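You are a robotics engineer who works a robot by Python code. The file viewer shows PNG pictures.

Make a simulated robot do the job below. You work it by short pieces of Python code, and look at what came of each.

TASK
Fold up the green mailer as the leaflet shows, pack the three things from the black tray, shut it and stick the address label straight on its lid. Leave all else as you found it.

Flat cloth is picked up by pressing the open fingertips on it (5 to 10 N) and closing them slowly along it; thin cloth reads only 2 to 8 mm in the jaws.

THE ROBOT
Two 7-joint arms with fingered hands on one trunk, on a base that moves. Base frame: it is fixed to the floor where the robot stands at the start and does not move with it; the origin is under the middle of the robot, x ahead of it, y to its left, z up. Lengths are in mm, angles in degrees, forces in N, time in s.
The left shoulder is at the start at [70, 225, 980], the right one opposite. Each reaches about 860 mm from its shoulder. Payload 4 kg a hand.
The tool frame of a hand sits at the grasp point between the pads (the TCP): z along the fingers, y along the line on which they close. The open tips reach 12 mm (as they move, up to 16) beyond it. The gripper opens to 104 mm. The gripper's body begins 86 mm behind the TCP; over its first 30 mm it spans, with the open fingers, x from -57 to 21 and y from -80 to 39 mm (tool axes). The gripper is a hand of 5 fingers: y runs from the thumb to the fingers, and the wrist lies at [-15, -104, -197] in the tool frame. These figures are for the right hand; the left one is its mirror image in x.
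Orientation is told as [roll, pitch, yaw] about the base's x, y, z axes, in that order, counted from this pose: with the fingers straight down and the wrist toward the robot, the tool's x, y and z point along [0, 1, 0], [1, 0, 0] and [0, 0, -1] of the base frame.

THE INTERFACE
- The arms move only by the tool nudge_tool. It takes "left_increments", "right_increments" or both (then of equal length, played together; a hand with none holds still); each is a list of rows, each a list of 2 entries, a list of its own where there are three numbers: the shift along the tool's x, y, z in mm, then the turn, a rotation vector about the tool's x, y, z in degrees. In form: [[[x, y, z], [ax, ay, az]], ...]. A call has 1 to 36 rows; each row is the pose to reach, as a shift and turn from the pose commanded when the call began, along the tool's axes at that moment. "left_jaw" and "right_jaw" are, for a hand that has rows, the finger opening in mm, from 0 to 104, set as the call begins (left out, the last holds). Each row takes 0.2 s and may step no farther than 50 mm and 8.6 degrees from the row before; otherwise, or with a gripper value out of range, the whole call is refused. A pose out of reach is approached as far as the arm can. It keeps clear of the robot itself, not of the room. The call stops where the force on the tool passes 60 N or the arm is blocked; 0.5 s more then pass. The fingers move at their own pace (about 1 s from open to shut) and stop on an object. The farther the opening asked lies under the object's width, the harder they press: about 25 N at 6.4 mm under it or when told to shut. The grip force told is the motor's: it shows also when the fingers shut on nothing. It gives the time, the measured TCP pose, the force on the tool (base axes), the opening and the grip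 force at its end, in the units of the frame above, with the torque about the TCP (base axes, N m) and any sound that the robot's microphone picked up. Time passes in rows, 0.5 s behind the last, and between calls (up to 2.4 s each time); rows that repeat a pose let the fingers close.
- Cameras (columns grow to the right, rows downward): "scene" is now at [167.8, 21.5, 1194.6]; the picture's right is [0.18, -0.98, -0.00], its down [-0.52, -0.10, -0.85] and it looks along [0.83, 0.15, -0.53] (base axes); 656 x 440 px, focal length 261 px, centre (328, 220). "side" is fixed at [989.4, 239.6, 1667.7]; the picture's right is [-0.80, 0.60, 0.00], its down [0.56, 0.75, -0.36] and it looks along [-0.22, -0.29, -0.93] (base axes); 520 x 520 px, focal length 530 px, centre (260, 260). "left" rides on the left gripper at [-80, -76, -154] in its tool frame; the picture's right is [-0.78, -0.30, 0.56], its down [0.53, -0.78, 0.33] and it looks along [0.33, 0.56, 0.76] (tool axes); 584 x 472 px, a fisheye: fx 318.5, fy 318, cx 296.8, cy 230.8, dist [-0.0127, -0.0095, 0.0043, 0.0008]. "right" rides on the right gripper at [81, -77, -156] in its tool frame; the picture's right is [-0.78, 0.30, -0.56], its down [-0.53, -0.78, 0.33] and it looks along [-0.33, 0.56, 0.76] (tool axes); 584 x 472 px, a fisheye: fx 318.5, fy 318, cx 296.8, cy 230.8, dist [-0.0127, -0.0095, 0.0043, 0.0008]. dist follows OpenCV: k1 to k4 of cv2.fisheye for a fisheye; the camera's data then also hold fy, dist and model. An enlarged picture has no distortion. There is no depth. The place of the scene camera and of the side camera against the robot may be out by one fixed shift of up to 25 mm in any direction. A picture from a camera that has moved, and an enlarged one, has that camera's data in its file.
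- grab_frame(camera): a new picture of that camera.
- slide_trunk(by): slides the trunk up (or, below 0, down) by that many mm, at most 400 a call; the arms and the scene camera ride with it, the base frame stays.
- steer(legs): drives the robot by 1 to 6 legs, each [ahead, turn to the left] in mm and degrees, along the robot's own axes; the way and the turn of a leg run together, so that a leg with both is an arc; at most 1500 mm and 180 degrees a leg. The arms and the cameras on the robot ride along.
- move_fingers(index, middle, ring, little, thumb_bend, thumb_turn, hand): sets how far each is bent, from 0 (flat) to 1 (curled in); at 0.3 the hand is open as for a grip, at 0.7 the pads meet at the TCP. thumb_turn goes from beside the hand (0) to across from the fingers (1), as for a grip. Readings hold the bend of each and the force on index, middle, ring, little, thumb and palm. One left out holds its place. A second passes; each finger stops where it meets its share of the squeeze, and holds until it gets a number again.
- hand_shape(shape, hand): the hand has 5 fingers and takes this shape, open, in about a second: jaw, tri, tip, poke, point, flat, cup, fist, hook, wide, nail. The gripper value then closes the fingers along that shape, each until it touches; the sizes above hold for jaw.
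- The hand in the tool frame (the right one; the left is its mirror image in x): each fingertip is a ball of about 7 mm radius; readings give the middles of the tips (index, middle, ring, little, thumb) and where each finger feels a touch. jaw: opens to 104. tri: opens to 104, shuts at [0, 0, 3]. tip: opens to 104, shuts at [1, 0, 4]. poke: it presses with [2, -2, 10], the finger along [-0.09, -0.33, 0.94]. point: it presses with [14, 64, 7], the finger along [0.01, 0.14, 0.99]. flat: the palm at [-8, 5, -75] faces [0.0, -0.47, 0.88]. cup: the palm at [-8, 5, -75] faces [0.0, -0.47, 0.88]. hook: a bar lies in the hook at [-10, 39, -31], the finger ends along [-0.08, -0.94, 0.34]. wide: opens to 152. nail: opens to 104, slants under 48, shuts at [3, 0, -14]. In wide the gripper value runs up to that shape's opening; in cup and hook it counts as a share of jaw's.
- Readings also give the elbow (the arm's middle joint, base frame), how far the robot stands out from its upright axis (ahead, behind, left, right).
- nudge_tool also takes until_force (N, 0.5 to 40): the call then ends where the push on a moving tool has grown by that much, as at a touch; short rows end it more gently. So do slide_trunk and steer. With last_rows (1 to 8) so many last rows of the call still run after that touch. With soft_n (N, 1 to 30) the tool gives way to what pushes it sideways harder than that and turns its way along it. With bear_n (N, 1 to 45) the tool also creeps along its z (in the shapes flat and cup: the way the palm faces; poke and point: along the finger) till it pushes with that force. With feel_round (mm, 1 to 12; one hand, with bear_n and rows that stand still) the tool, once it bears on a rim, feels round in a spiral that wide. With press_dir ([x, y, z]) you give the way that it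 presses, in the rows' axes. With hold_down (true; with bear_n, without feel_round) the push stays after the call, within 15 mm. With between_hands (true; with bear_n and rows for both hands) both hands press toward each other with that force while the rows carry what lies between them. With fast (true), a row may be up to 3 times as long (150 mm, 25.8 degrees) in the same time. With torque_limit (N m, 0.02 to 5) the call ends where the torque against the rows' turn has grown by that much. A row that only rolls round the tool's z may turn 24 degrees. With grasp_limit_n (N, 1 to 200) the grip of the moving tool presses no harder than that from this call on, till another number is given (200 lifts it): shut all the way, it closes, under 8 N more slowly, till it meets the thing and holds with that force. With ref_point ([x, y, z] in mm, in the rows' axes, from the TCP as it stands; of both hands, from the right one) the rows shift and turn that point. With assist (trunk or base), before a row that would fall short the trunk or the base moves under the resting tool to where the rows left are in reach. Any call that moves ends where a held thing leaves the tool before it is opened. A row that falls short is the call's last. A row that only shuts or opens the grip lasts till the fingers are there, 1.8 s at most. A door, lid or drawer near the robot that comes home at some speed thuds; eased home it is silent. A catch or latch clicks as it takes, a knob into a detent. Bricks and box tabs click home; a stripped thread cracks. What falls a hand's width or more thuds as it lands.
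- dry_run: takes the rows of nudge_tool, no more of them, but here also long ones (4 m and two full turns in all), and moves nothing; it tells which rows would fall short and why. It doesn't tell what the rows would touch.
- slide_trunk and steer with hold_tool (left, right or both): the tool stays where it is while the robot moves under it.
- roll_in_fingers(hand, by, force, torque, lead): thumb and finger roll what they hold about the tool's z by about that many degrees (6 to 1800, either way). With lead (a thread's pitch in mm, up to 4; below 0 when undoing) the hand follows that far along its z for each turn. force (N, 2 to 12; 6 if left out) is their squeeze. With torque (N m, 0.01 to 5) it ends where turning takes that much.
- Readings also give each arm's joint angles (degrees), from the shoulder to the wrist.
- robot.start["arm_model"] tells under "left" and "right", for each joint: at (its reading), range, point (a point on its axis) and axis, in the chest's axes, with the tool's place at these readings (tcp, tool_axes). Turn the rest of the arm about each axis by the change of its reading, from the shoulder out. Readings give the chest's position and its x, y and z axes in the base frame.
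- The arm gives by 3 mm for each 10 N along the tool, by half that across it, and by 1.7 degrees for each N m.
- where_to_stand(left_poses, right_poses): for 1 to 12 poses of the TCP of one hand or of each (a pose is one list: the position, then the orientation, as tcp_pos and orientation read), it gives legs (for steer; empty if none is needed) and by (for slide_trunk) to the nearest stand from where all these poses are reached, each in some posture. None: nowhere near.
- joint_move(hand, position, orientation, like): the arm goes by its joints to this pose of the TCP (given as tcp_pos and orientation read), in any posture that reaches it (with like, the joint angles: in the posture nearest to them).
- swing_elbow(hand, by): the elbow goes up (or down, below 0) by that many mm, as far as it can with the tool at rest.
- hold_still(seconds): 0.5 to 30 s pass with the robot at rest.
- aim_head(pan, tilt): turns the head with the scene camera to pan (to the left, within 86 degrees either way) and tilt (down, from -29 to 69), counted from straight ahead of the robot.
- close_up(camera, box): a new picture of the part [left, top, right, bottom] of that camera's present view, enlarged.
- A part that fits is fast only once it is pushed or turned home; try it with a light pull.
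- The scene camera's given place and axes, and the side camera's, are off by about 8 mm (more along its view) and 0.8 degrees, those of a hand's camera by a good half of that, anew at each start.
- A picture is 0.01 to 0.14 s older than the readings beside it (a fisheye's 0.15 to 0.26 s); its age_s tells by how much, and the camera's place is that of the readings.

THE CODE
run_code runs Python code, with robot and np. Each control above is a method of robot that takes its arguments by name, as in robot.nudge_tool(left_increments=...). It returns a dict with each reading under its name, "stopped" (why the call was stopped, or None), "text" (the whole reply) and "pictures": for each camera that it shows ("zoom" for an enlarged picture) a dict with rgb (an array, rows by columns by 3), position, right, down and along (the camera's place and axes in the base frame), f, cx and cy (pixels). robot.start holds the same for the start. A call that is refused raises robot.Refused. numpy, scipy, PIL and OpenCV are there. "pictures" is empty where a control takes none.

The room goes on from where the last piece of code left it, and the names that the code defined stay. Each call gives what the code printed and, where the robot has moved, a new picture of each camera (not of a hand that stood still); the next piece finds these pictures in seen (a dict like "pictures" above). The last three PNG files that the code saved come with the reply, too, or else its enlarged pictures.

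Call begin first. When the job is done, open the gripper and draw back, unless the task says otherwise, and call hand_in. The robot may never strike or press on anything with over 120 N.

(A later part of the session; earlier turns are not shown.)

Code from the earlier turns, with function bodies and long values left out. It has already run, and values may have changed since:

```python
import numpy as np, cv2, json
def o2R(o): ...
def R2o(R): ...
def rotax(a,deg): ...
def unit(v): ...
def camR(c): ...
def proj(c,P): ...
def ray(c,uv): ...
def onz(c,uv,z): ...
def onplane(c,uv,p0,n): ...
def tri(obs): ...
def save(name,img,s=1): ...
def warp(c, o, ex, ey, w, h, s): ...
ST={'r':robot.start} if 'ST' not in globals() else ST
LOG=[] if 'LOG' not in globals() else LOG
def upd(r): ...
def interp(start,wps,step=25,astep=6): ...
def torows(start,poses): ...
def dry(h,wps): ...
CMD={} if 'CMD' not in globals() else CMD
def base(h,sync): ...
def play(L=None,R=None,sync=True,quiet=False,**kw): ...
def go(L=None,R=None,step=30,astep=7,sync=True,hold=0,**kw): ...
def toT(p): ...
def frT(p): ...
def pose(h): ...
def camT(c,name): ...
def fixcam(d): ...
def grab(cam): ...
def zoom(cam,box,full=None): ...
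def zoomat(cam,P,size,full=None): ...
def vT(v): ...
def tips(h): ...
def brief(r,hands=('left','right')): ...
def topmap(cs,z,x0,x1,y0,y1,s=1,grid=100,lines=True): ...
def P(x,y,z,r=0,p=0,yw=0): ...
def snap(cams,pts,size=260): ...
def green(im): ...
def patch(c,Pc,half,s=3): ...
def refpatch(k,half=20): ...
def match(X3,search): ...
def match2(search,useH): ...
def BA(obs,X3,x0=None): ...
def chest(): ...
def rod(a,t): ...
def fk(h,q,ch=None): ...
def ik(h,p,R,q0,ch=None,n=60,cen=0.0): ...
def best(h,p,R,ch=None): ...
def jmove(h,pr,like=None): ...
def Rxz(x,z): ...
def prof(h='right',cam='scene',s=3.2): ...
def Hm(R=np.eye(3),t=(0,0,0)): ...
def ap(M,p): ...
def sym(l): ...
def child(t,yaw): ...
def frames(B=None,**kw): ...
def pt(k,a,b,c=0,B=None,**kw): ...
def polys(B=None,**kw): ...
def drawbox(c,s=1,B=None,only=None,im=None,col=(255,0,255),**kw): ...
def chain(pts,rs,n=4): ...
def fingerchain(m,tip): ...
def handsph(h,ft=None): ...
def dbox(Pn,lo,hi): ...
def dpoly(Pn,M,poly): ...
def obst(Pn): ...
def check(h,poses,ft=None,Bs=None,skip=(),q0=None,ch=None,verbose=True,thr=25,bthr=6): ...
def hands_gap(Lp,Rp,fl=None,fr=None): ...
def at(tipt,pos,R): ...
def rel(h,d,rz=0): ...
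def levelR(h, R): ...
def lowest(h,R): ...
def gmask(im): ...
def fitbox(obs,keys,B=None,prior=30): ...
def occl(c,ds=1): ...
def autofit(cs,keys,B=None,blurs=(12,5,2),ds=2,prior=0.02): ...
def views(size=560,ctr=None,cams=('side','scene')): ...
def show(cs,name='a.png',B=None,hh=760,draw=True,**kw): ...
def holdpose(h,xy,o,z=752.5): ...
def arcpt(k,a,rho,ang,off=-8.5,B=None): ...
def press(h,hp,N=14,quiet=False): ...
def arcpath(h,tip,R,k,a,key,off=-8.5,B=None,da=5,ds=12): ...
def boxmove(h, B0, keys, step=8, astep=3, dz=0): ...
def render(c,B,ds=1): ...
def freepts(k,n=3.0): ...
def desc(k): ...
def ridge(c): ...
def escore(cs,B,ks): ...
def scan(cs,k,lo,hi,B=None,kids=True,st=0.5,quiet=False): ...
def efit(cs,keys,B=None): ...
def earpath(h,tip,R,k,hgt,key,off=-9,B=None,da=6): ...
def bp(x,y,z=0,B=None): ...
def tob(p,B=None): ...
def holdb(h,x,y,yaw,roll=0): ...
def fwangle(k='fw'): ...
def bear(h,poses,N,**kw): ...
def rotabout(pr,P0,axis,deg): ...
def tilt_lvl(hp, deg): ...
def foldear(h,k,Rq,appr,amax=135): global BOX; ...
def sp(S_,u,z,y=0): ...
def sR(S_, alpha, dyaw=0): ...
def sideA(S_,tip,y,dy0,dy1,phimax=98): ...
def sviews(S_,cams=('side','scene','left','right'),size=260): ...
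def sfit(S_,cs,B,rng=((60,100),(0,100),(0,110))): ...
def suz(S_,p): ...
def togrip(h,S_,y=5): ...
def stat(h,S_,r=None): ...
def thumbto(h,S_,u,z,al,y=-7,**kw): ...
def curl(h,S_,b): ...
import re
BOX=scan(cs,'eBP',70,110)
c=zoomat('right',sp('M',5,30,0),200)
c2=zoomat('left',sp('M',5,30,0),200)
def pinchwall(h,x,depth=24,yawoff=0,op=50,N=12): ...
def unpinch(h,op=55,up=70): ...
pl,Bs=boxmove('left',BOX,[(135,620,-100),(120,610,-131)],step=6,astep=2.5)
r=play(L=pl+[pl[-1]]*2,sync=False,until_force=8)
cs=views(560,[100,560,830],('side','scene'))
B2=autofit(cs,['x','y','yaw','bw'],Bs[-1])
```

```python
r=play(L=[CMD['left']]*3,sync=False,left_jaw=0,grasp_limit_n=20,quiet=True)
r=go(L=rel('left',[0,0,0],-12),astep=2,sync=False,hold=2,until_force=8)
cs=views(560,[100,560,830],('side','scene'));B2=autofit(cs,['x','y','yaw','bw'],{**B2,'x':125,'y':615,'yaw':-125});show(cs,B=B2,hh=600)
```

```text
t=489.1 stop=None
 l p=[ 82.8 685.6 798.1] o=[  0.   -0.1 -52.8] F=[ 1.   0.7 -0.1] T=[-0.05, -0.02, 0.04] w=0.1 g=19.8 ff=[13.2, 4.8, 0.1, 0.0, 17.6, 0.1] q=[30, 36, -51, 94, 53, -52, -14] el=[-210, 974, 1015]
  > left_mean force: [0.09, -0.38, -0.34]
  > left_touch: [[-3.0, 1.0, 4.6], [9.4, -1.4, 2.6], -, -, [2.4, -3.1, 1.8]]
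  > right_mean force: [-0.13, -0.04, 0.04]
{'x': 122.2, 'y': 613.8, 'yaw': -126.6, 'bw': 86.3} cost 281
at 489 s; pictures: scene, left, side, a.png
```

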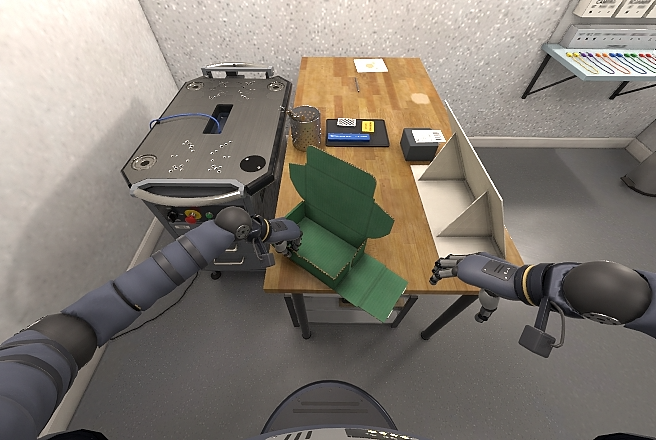

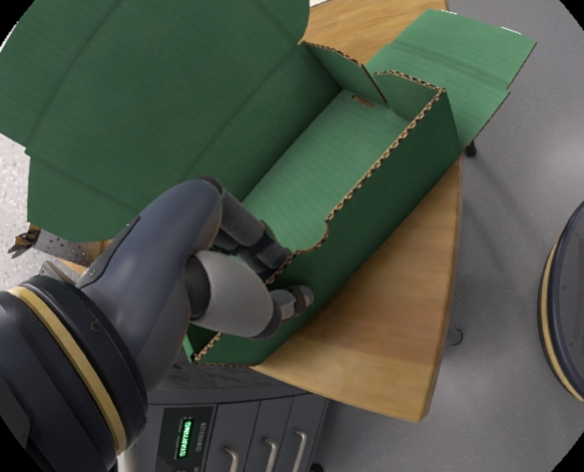

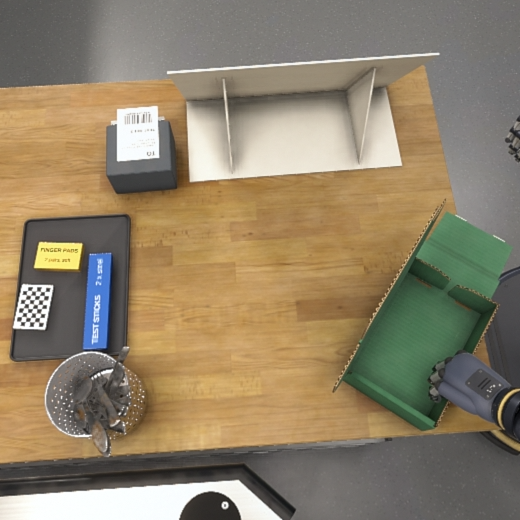

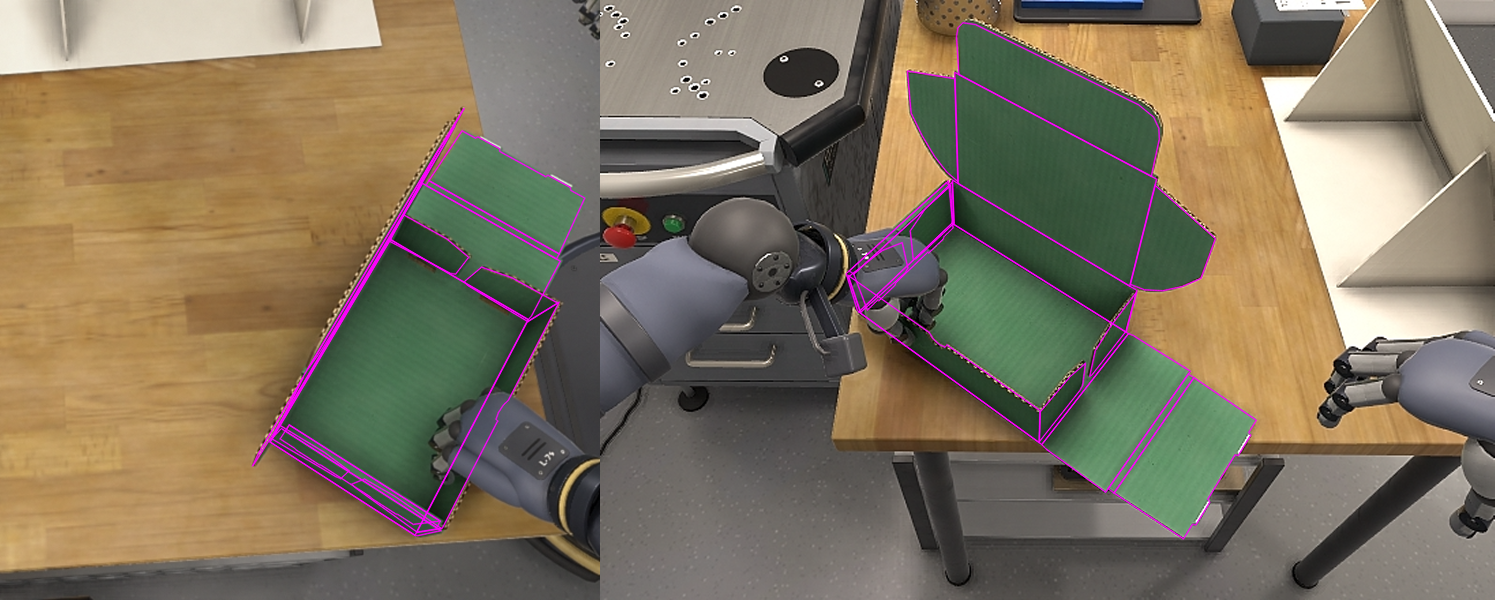

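```python
unpinch('left',op=84,up=75)
r=upd(robot.hand_shape(shape='flat',hand='right'));r=upd(robot.hold_still(seconds=0.7));TRt=np.array(r['right_fingertips'][1])
cs=views(560,[100,560,830],('side','scene'));BOX=autofit(cs,['x','y','yaw','bw'],B2,blurs=(5,2));BOX=scan(cs,'fw',75,105,kids=False);BOX=scan(cs,'eFP',70,110);BOX=scan(cs,'eBP',70,110)
for yw in (-75,-60):
    HP=holdb('left',-45,-8,yw);check('left',interp(pose('left'),[(HP[0]+[0,0,100],HP[1]),HP]),bthr=12)
def sideA(S_,tip,y0,y1,dy0,dy1,phimax=98):
    pl=[];Bs=[]
    for th in list(np.arange(-10,88,5.))+[90]:
        rho=134 if th<15 else max(112,134-(th-15)*0.6);f=np.clip((th-10)/70,0,1);dyaw=dy0+(dy1-dy0)*f
        t=np.radians(th);u=-rho*np.cos(t)-10*np.sin(t);z=rho*np.sin(t)-10*np.cos(t)
        pl.append(at(tip,sp(S_,u,z,y0+(y1-y0)*f),sR(S_,20,dyaw)));Bs.append({**BOX,'s'+S_:th})
    for ph in np.arange(8,phimax+1,7.5):
        t=np.radians(ph);h2=np.radians(min(ph*0.6,90));hu,hz=6.3*np.sin(h2),71.5+6.3*np.cos(h2);rho=min(50,34+ph*0.5)
        u=hu+rho*np.sin(t)-10*np.cos(t);z=hz+rho*np.cos(t)+10*np.sin(t)
        pl.append(at(tip,sp(S_,u,z,y1),sR(S_,20-max(0,ph-30)*0.35,dy1)));Bs.append({**BOX,'s'+S_:90,'t'+S_:ph*0.6,'i'+S_:ph*0.4})
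    return pl,Bs
pl,Bs=sideA('P',TRt,-18,3,-12,-4)
p0=(pl[0][0]+[0,0,-8],pl[0][1]);ex=frames()['base'][:3,0]
ap_=interp(pose('right'),[(p0[0]+ex*55+[-20,0,110],p0[1]),(p0[0]+ex*45+[-15,0,0],p0[1]),p0])
check('right',ap_+pl,Bs=[BOX]*len(ap_)+Bs,thr=35);print(hands_gap([HP],pl),len(ap_))
```

```text
{'x': 118.8, 'y': 612.0, 'yaw': -128.8, 'bw': 86.5} cost 291
fw 88.0 per cam [('side', 88.0, 0.12), ('scene', 88.0, 0.22)]
eFP 90.5 per cam [('side', 89.5, 0.1), ('scene', 91.5, 0.15)]
eBP 90.0 per cam [('side', 87.5, 0.09), ('scene', 90.5, 0.15)]
left rows 15 min joint margin 30 at 14 [55, 9, -62, 32, 92, -78, -104] ik err 0.0 at 14
  base-index 1@14; base-middle 1@14; base-ring 5@14; base-thumb 1@14; eFM-thumb 11@13; iM-thumb 10@13; tM-thumb 10@12; table-index 4@14; table-little 22@14; table-middle 4@14; table-ring 8@14; table-thumb 4@14
left rows 12 min joint margin 39 at 11 [50, 16, -59, 47, 89, -69, -86] ik err 0.0 at 8
  base-index 1@11; base-middle 1@11; base-ring 5@11; base-thumb 1@11; bw-little 10@11; lid-little 12@10; table-index 4@11; table-little 22@11; table-middle 4@11; table-ring 8@11; table-thumb 4@11
right rows 50 min joint margin 2 at 0 [43, 89, -84, 142, 32, -31, 36] ik err 0.0 at 21
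  iP-index -8@17; iP-middle -6@16; iP-ring -3@16; table-ring 33@16
(50, 33, 'index', 'middle') 16
at 494 s; pictures: scene, right, left, side, 751_zoom.png, 753_zoom.png
```

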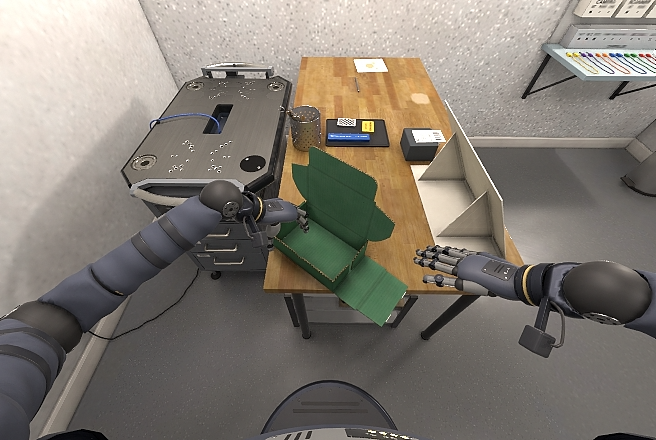

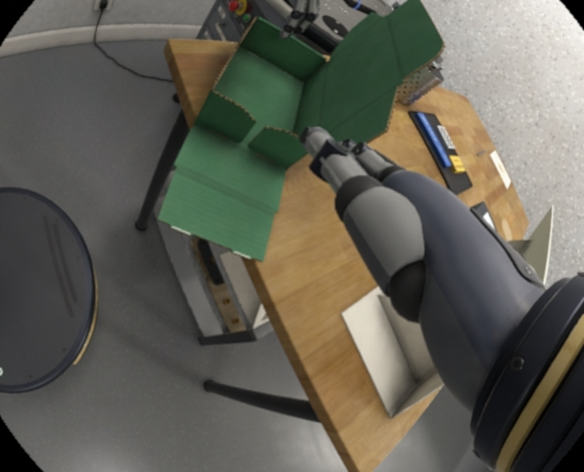

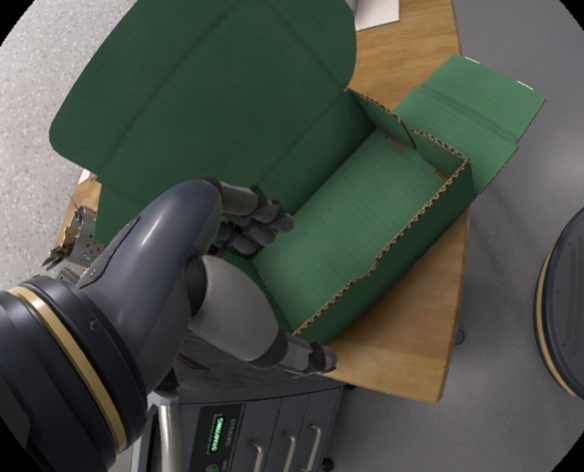

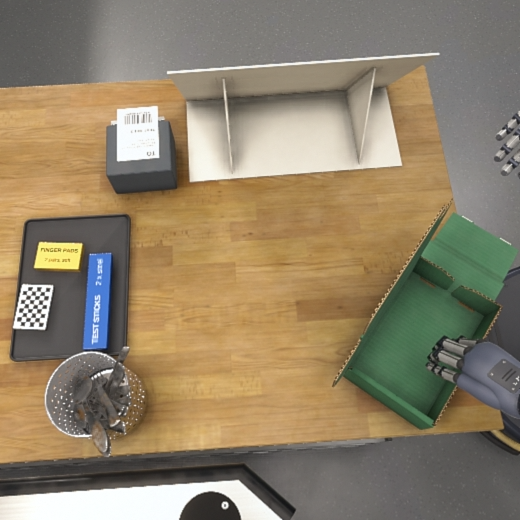

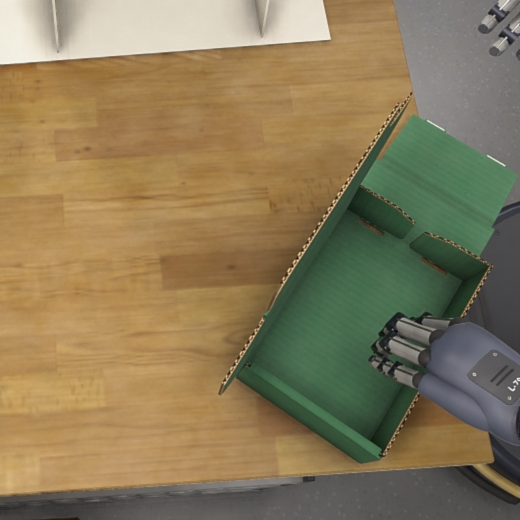

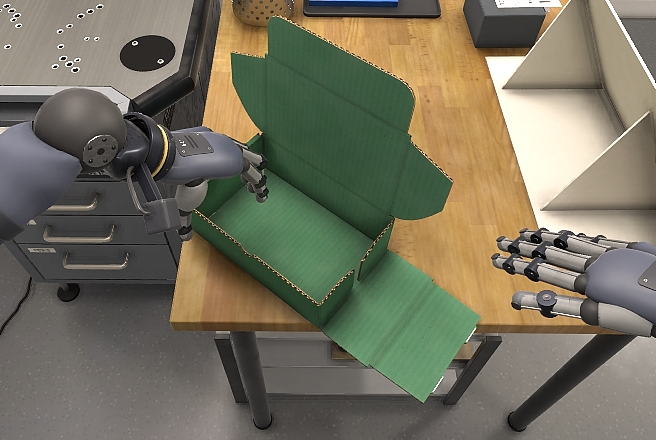

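```python
HP=holdb('left',-47,-10,-62)
r=go(L=(HP[0]+[0,0,100],HP[1]),quiet=True);r=press('left',HP,22)
r=play(R=ap_);print(suz('P',tips('right')))
if not r['stopped']:
    r=play(R=pl[:21]+[pl[20]]*2,sync=False,until_force=5)
    cs=sviews('P');B2=sfit('P',cs,BOX,((66,96),(0,25),(0,25)));show(cs,'b.png',B=B2,hh=440)
if not r['stopped'] and B2['sP']>78:
    r=play(R=pl[21:]+[pl[-1]]*2,sync=False,until_force=6)
    cs=sviews('P');B2=sfit('P',cs,BOX,((76,100),(35,55),(35,60)));show(cs,B=B2,hh=440)
```

```text
t=500.4 stop=None
 l p=[139.9 653.6 763.2] o=[   0.3   -0.5 -100.8] F=[-1.2  1.  20.2] T=[-0.08, 0.01, -0.04] w=83.5 g=0.8 ff=[1.4, 10.5, 0.0, 0.0, 8.0, 0.0] q=[49, 13, -53, 44, 84, -72, -90] el=[-104, 852, 1045]
  > left_mean force: [-0.01, 2.19, 19.16]
  > left_still pressing with: 22
  > left_touch: [[-9.5, 52.3, 11.6], [8.7, 48.1, 10.6], -, -, [-4.4, -56.6, 10.1]]
  > right_mean force: [0.01, -0.11, -0.1]
t=504.8 stop=None
 r p=[-126.   376.3  655.1] o=[  0.1 -20.1  39. ] F=[0.1 0.2 0.2] T=[0.02, -0.03, 0.01] w=0.1 g=0.0 ff=[0.0, 0.0, 0.0, 0.1, 0.0, 0.0] q=[24, 55, -104, 94, -83, -37, 134] el=[-271, 85, 1063]
  > left_still pressing with: 22
  > left_touch: [[-9.4, 51.9, 10.8], [9.7, 47.8, 10.9], -, -, [-3.4, -57.0, 10.0]]
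[[-136.1  -40.4  -37.4]
 [-130.6  -41.8  -13.6]
 [-145.7  -40.7    7. ]
 [-173.6  -40.2   22.4]
 [-174.8  -32.3  -74.5]]
t=515.0 stop=None
 r p=[-26.2 447.6 807.2] o=[ -0.2 -20.2  47.1] F=[ 0.1 -0.7 -0.1] T=[0.04, -0.02, 0.02] w=0.1 g=0.0 ff=[0.0, 0.8, 0.0, 0.0, 0.0, 0.0] q=[53, 59, -108, 117, -35, -24, 94] el=[-204, 74, 1130]
  > left_mean force: [-0.73, 2.27, 21.5]
  > left_still pressing with: 22
  > left_touch: [[-10.2, 51.6, 10.9], [8.5, 48.4, 11.0], -, -, [-4.1, -56.7, 10.0]]
  > right_mean force: [-0.86, -0.24, -0.05]
  > right_touch: [-, [-6.8, 114.6, -18.2], -, -, -]
{'sP': 87.2, 'tP': 6.0, 'iP': 5.4}
t=519.0 stop=None
 r p=[  6.2 490.4 817.5] o=[-0.2  3.  46.9] F=[-0.2 -0.2  1.2] T=[0.12, -0.1, -0.04] w=0.1 g=0.1 ff=[0.0, 1.4, 0.0, 0.0, 0.1, 0.0] q=[84, 35, -129, 112, 25, -33, 71] el=[-74, 167, 1210]
  > left_mean force: [-0.68, 1.91, 21.93]
  > left_still pressing with: 22
  > left_touch: [[-10.4, 52.8, 10.8], [8.5, 48.3, 10.6], -, -, [-4.5, -57.5, 10.4]]
  > right_mean force: [0.45, -0.22, 1.61]
  > right_touch: [-, [-11.1, 108.2, -16.7], -, -, -]
{'sP': 92.1, 'tP': 42.9, 'iP': 43.5}
at 519 s; pictures: scene, right, left, side, b.png, a.png
```

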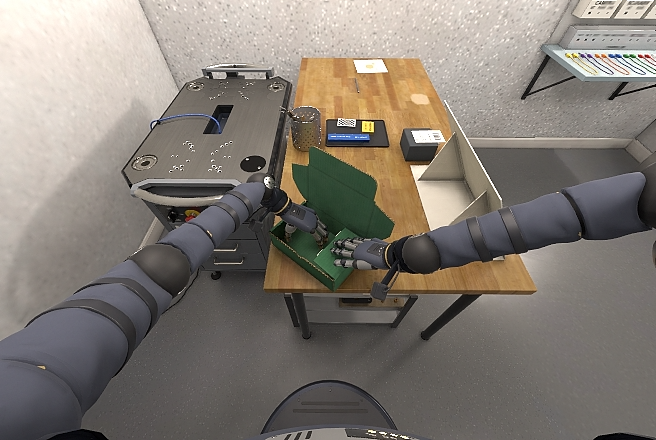

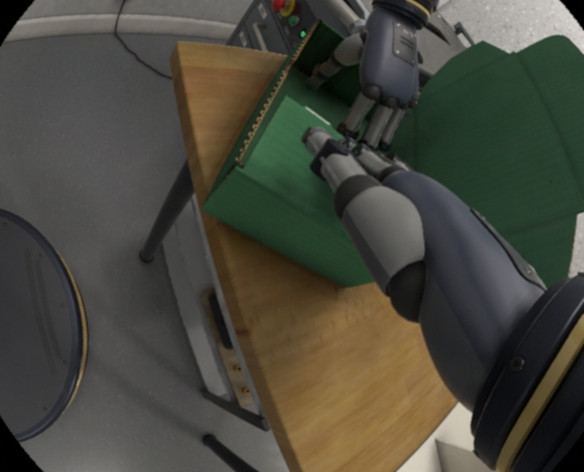

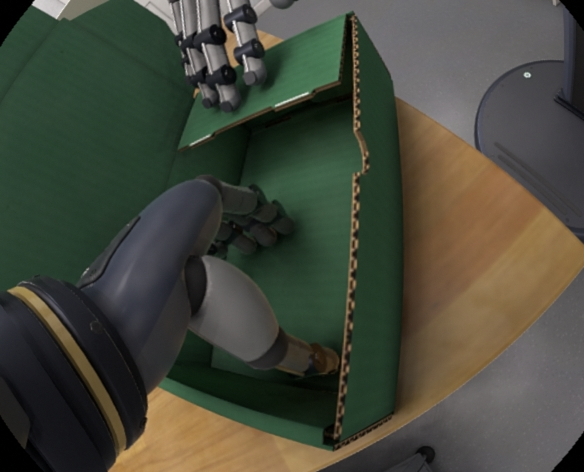

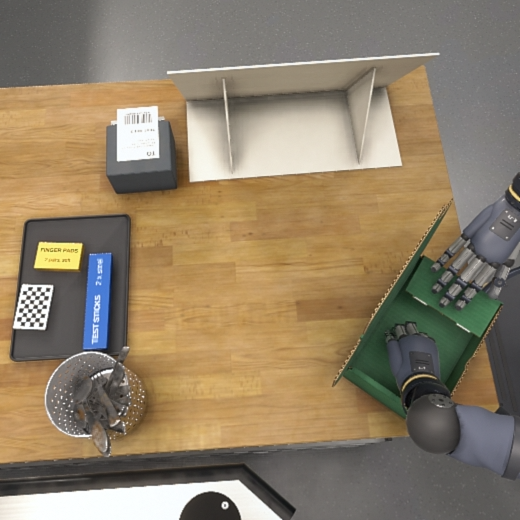

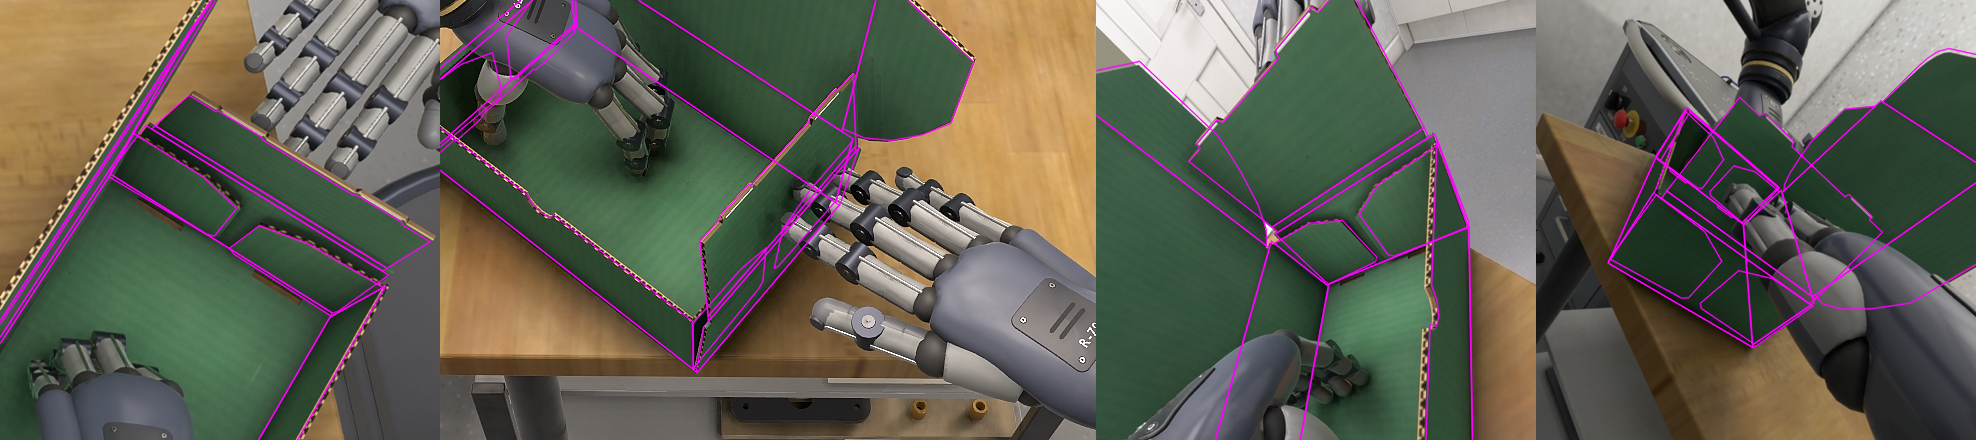

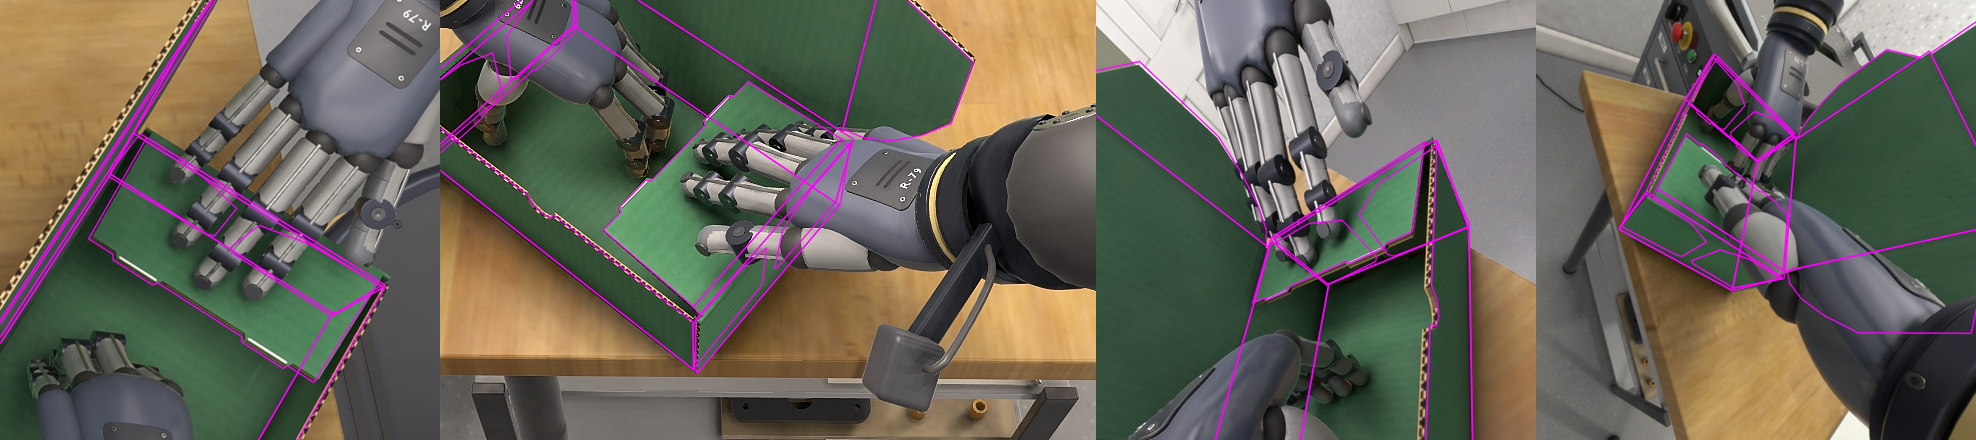

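```python
h,S_='right','P'
r=upd(robot.move_fingers(hand=h,thumb_bend=0.3,thumb_turn=0.97));stat(h,S_)
for b,tp in ((0.1,(95,-10)),(0.2,(80,-1)),(0.3,(63,4))):
    r=go(R=at([-11,tp[0],tp[1]],sp(S_,48,81,5),sR(S_,0,0)),step=6,astep=4,quiet=True,until_force=6)
    if r['stopped']: break
    r=upd(robot.move_fingers(hand=h,index=b,middle=b,ring=b,little=b));stat(h,S_)
r=upd(robot.hold_still(seconds=1));stat(h,S_)
tf=np.array(ST['r']['right_fingertips'][1])
r=go(R=at(tf,sp(S_,47,79,5),sR(S_,17,0)),step=6,astep=3,quiet=True,until_force=6);stat(h,S_)
for b in (0.5,0.62,0.7):
    r=upd(robot.move_fingers(hand=h,thumb_bend=b));stat(h,S_)
r=upd(robot.hold_still(seconds=1));stat(h,S_)
cs=sviews('P');B2=sfit('P',cs,BOX,((76,100),(35,55),(35,60)));show(cs,B=B2,hh=440)
```

```text
bend [0.0, 0.0, 0.0, 0.02, 0.33, 0.22] ff [0.2, 0.5, 0.5, 0.0, 0.0, 0.0] F [-0.1 -0.2  1.2] uzy [[52.0, 86.0, -16.0], [62.0, 87.0, 9.0], [49.0, 84.0, 28.0], [-24.0, 103.0, -91.0]] []
  bend [0.08, 0.0, 0.11, 0.06, 0.32, 0.62] ff [0.4, 0.1, 1.0, 0.0, 0.1, 0.1] F [ 0.9 -0.2  1.4] uzy [[38.0, 84.0, -14.0], [58.0, 92.0, 5.0], [38.0, 83.0, 25.0], [-107.0, 84.0, -63.0]] []
  bend [0.14, 0.16, 0.23, 0.29, 0.34, 0.96] ff [0.0, 1.4, 0.0, 0.0, 0.1, 0.0] F [0.  0.4 1.3] uzy [[49.0, 88.0, -15.0], [51.0, 82.0, 4.0], [39.0, 82.0, 23.0], [-92.0, 76.0, -10.0]] []
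  bend [0.28, 0.34, 0.3, 0.33, 0.34, 0.96] ff [0.0, 1.2, 0.0, 0.0, 0.0, 0.0] F [0.3 0.2 1.2] uzy [[45.0, 85.0, -12.0], [37.0, 82.0, 8.0], [43.0, 86.0, 23.0], [-77.0, 84.0, -9.0]] []
  bend [0.3, 0.32, 0.3, 0.33, 0.34, 0.96] ff [0.1, 1.4, 0.0, 0.0, 0.0, 0.0] F [0.2 0.1 1.1] uzy [[42.0, 84.0, -11.0], [40.0, 83.0, 9.0], [43.0, 86.0, 23.0], [-77.0, 84.0, -9.0]] []
  bend [0.3, 0.29, 0.3, 0.33, 0.33, 0.97] ff [0.7, 0.2, 0.1, 0.0, 0.1, 0.0] F [-0.1  0.4  1.6] uzy [[48.0, 79.0, -16.0], [51.0, 80.0, -2.0], [49.0, 82.0, 18.0], [-65.0, 45.0, -15.0]] []
  bend [0.3, 0.3, 0.3, 0.32, 0.55, 0.97] ff [0.0, 0.8, 0.0, 0.1, 0.1, 0.1] F [ 0.2 -0.   0.9] uzy [[48.0, 79.0, -17.0], [49.0, 78.0, 1.0], [49.0, 81.0, 17.0], [-41.0, 53.0, -15.0]] []
  bend [0.3, 0.31, 0.3, 0.34, 0.49, 0.99] ff [0.0, 0.8, 0.0, 0.1, 0.1, 0.0] F [-0.2  0.3  0.9] uzy [[48.0, 79.0, -16.0], [48.0, 78.0, 1.0], [49.0, 82.0, 18.0], [-26.0, 57.0, -15.0]] []
  bend [0.3, 0.31, 0.3, 0.35, 0.71, 1.0] ff [0.1, 0.8, 0.0, 0.0, 0.5, 0.0] F [0.1 0.2 0.7] uzy [[48.0, 79.0, -16.0], [48.0, 77.0, 0.0], [49.0, 81.0, 18.0], [-11.0, 64.0, -16.0]] []
  bend [0.3, 0.32, 0.3, 0.35, 0.72, 0.99] ff [0.0, 1.1, 0.0, 0.0, 0.4, 0.0] F [-0.  -0.1  1.1] uzy [[49.0, 79.0, -16.0], [48.0, 78.0, -0.0], [49.0, 82.0, 17.0], [-14.0, 61.0, -15.0]] []
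{'sP': 87.6, 'tP': 47.7, 'iP': 48.7}
at 536 s; pictures: scene, right, side, a.png
```

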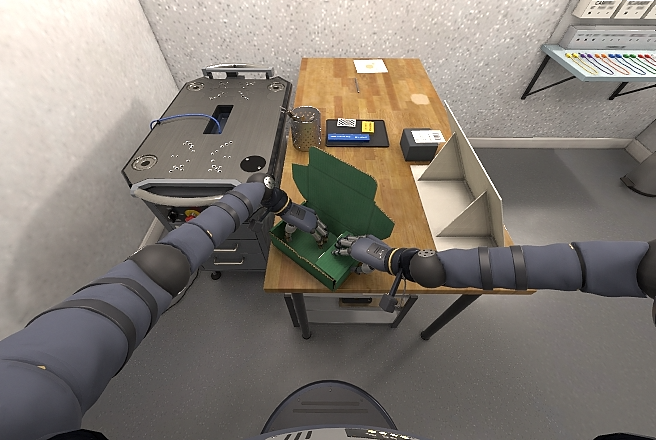

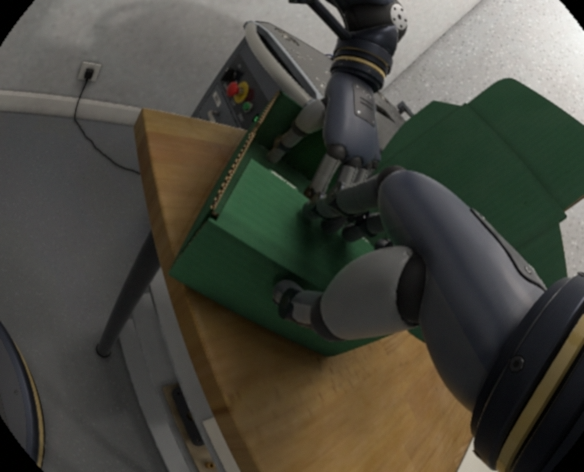

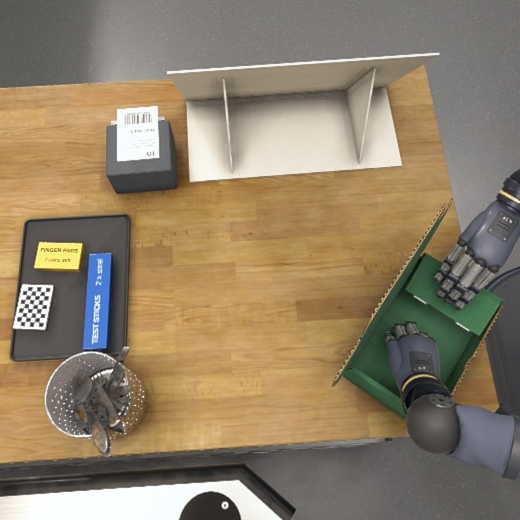

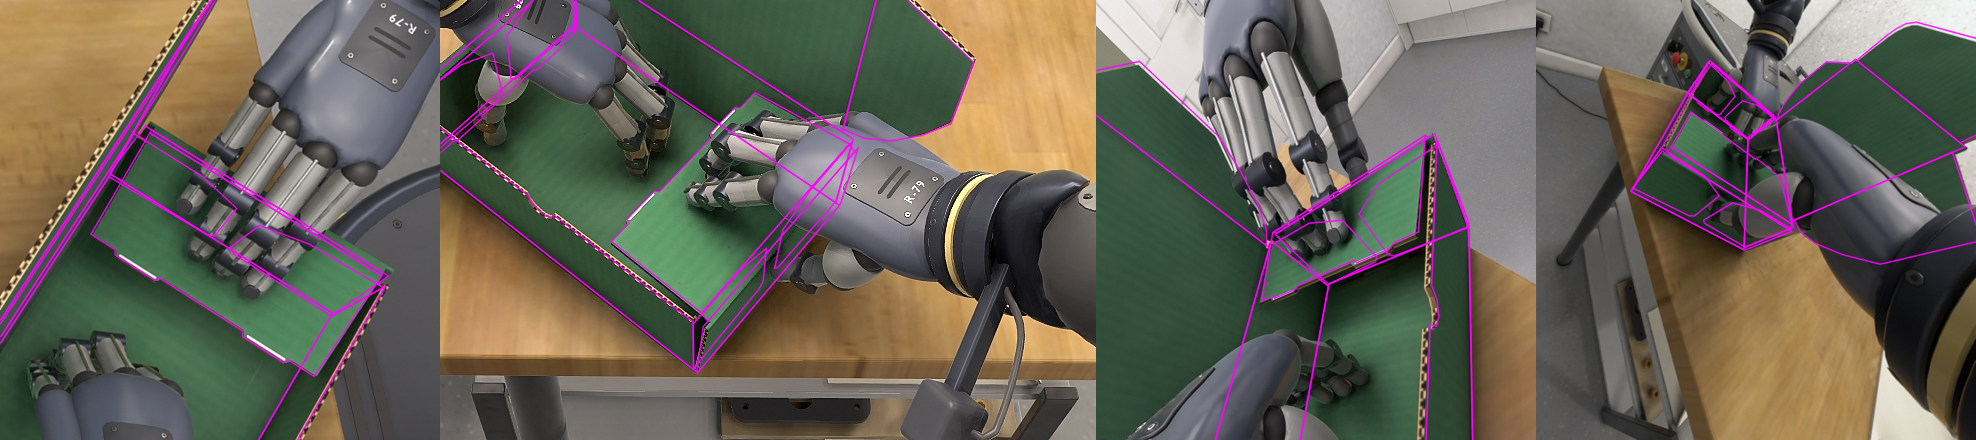

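```python
import inspect
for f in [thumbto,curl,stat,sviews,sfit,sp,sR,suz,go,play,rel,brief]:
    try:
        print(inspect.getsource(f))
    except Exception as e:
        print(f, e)
print(BOX)
stat('right','P')
```

```text
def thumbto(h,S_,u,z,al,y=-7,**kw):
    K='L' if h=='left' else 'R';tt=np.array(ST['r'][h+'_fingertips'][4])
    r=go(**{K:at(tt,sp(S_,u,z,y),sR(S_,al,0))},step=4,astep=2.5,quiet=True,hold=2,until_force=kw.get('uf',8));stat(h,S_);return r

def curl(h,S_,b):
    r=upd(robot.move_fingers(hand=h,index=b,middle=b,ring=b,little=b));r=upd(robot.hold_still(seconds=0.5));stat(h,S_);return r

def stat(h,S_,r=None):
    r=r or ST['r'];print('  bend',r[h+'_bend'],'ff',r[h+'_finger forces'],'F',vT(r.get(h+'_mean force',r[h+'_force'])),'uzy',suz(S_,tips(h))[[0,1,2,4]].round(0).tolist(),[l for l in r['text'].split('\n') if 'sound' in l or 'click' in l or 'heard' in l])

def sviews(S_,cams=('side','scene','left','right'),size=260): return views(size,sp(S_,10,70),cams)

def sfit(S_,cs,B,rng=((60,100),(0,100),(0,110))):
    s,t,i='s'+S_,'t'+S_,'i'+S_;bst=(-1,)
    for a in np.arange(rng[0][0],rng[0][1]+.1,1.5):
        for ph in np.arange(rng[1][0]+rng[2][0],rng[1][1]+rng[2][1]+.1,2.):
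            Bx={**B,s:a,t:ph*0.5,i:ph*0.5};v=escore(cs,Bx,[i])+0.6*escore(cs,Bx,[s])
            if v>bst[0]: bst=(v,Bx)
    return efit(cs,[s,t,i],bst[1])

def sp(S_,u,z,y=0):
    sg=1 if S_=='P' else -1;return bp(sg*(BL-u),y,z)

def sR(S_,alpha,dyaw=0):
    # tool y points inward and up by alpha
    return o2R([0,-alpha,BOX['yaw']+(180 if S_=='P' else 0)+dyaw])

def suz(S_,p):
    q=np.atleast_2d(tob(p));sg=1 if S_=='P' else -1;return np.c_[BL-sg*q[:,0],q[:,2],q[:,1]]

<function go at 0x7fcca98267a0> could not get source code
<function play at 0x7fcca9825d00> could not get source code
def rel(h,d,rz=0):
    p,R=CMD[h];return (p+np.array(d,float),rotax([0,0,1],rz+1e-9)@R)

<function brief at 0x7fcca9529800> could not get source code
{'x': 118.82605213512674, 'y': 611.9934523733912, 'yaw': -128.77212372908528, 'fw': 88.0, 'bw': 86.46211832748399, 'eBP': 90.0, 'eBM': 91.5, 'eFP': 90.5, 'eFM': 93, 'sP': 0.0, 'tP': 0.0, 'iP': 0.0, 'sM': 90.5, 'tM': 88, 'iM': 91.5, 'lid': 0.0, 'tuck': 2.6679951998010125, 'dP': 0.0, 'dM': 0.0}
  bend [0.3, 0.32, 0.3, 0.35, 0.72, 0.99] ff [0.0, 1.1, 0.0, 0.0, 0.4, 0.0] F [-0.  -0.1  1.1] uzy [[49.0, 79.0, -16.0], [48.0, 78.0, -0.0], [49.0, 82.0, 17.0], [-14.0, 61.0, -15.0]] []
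at 536 s; pictures: none, as the robot has not moved
```

```python
thumbto('right','P',-9.5,55,14);thumbto('right','P',-9.5,52,2);curl('right','P',0.37)
thumbto('right','P',-9.5,45,-7);curl('right','P',0.45)
sviews('P')
```

```text
t=536.6 stop=stopped in row 2 (right hand): the held thing left the tool; the commanded pose is now the measured one
 r p=[ 31.7 519.3 816.4] o=[  0.  -16.6  51. ] F=[-0.4  0.4  1.5] T=[0.07, -0.02, 0.01] w=49.0 g=0.4 ff=[0.8, 0.0, 0.0, 0.0, 0.1, 0.0] q=[62, 44, -109, 108, -5, -23, 74] el=[-133, 129, 1129]
  > left_still pressing with: 22
  > left_touch: [[-9.6, 52.5, 10.8], [8.3, 48.0, 11.0], -, -, [-4.4, -57.2, 10.4]]
  > right_touch: [[5.7, 56.3, 9.6], -, -, -, -]
  > stopped in row 2 (right hand): the held thing left the tool; the commanded pose is now the measured one
  bend [0.3, 0.28, 0.3, 0.35, 0.72, 1.0] ff [0.8, 0.0, 0.0, 0.0, 0.1, 0.0] F [-0.4  0.4  1.5] uzy [[48.0, 80.0, -16.0], [53.0, 80.0, 1.0], [48.0, 82.0, 18.0], [-13.0, 62.0, -14.0]] []
  bend [0.33, 0.31, 0.3, 0.36, 0.7, 1.0] ff [0.8, 1.5, 0.0, 0.0, 0.1, 0.0] F [0.2 0.9 1.8] uzy [[52.0, 55.0, -8.0], [54.0, 52.0, 7.0], [56.0, 57.0, 25.0], [-9.0, 53.0, -7.0]] []
  bend [0.3, 0.34, 0.37, 0.4, 0.7, 1.0] ff [0.0, 2.5, 0.0, 0.0, 0.0, 0.1] F [1.3 2.1 1.1] uzy [[55.0, 54.0, -9.0], [50.0, 52.0, 8.0], [47.0, 57.0, 24.0], [-9.0, 53.0, -7.0]] []
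  bend [0.37, 0.37, 0.37, 0.39, 0.7, 1.0] ff [0.3, 2.2, 0.1, 0.0, 0.0, 0.0] F [0.9 1.  2.3] uzy [[46.0, 38.0, -10.0], [46.0, 36.0, 8.0], [48.0, 41.0, 23.0], [-9.0, 46.0, -8.0]] []
  bend [0.44, 0.44, 0.45, 0.43, 0.73, 1.0] ff [1.2, 1.7, 0.0, 0.0, 0.0, 0.0] F [2.1 3.  0.1] uzy [[36.0, 36.0, -8.0], [37.0, 36.0, 8.0], [37.0, 41.0, 25.0], [-10.0, 45.0, -6.0]] []
at 544 s; pictures: scene, right, side, 811_zoom.png, 813_zoom.png, 815_zoom.png
```

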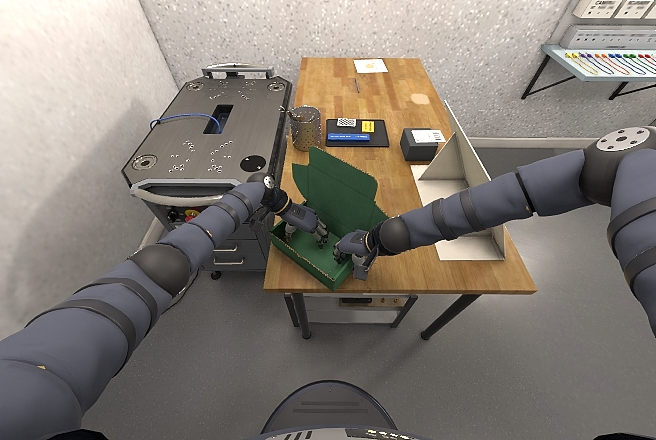

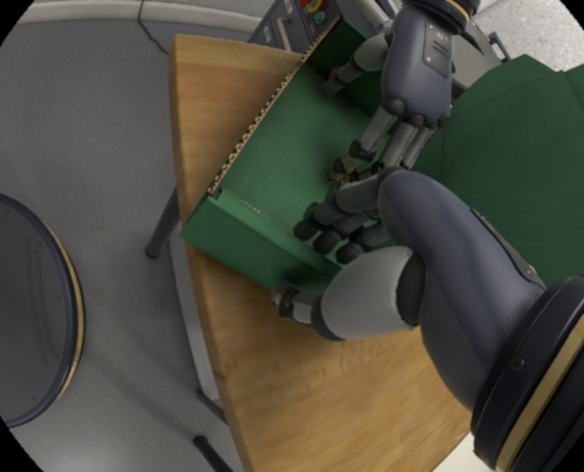

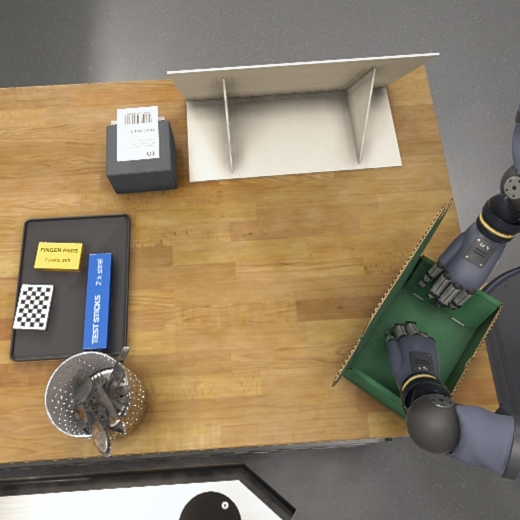

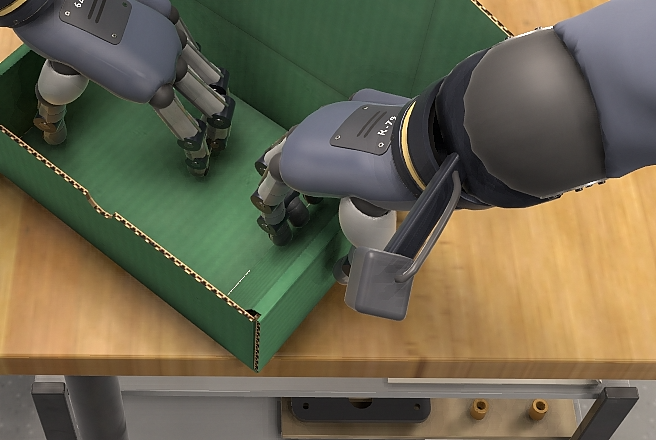

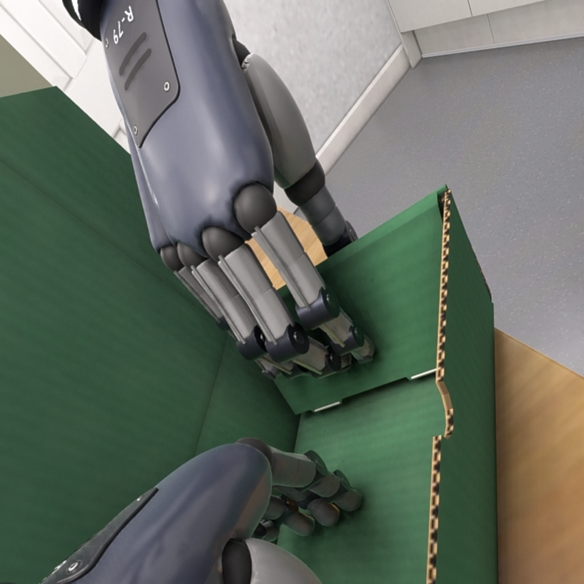

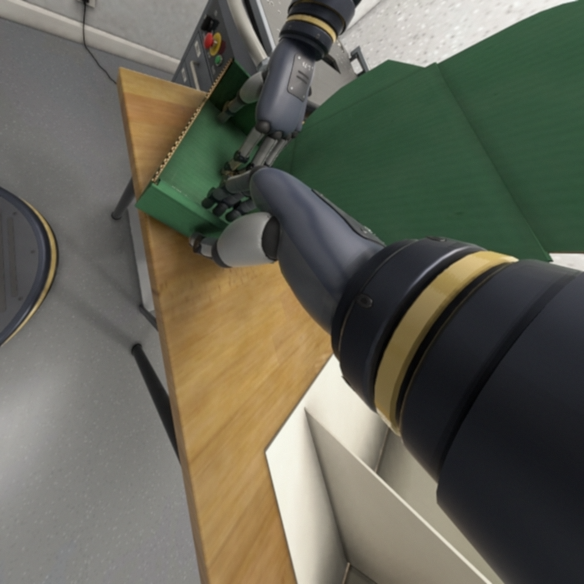

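```python
thumbto('right','P',-9,38,-9);curl('right','P',0.52);thumbto('right','P',-9,32,-7)
for b in (0.58,0.64,0.70):
    r=upd(robot.move_fingers(hand='right',index=b,middle=b,ring=b));r=upd(robot.hold_still(seconds=0.5));stat('right','P')
sviews('P')
```

```text
bend [0.48, 0.49, 0.45, 0.44, 0.72, 1.0] ff [0.3, 2.3, 0.0, 0.0, 0.1, 0.0] F [1.4 1.6 2.4] uzy [[33.0, 29.0, -10.0], [31.0, 31.0, 7.0], [38.0, 33.0, 24.0], [-10.0, 39.0, -7.0]] []
  bend [0.51, 0.52, 0.52, 0.39, 0.7, 1.0] ff [0.9, 1.6, 0.1, 0.0, 0.2, 0.0] F [2.5 2.7 0.4] uzy [[29.0, 32.0, -8.0], [28.0, 32.0, 8.0], [29.0, 35.0, 24.0], [-10.0, 38.0, -7.0]] []
  bend [0.5, 0.51, 0.52, 0.4, 0.69, 1.0] ff [2.0, 0.9, 0.6, 0.0, 3.0, 0.0] F [2.  0.5 2.5] uzy [[30.0, 24.0, -8.0], [30.0, 25.0, 8.0], [30.0, 28.0, 25.0], [-7.0, 32.0, -6.0]] []
  bend [0.53, 0.53, 0.56, 0.4, 0.69, 0.99] ff [2.6, 0.9, 4.7, 0.1, 3.1, 0.0] F [ 4.   3.9 -0.2] uzy [[29.0, 27.0, -10.0], [30.0, 27.0, 6.0], [28.0, 31.0, 23.0], [-7.0, 33.0, -9.0]] []
  bend [0.53, 0.53, 0.55, 0.46, 0.69, 1.0] ff [2.3, 2.4, 4.0, 0.0, 2.6, 0.1] F [3.4 4.7 2. ] uzy [[29.0, 25.0, -12.0], [29.0, 25.0, 6.0], [27.0, 29.0, 24.0], [-8.0, 32.0, -9.0]] []
  bend [0.53, 0.53, 0.55, 0.51, 0.71, 1.0] ff [3.8, 3.3, 5.2, 0.0, 5.5, 0.1] F [3.8 4.9 3.2] uzy [[28.0, 26.0, -11.0], [28.0, 26.0, 7.0], [26.0, 29.0, 25.0], [-8.0, 33.0, -9.0]] []
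at 552 s; pictures: scene, right, side, 830_zoom.png, 832_zoom.png, 834_zoom.png
```

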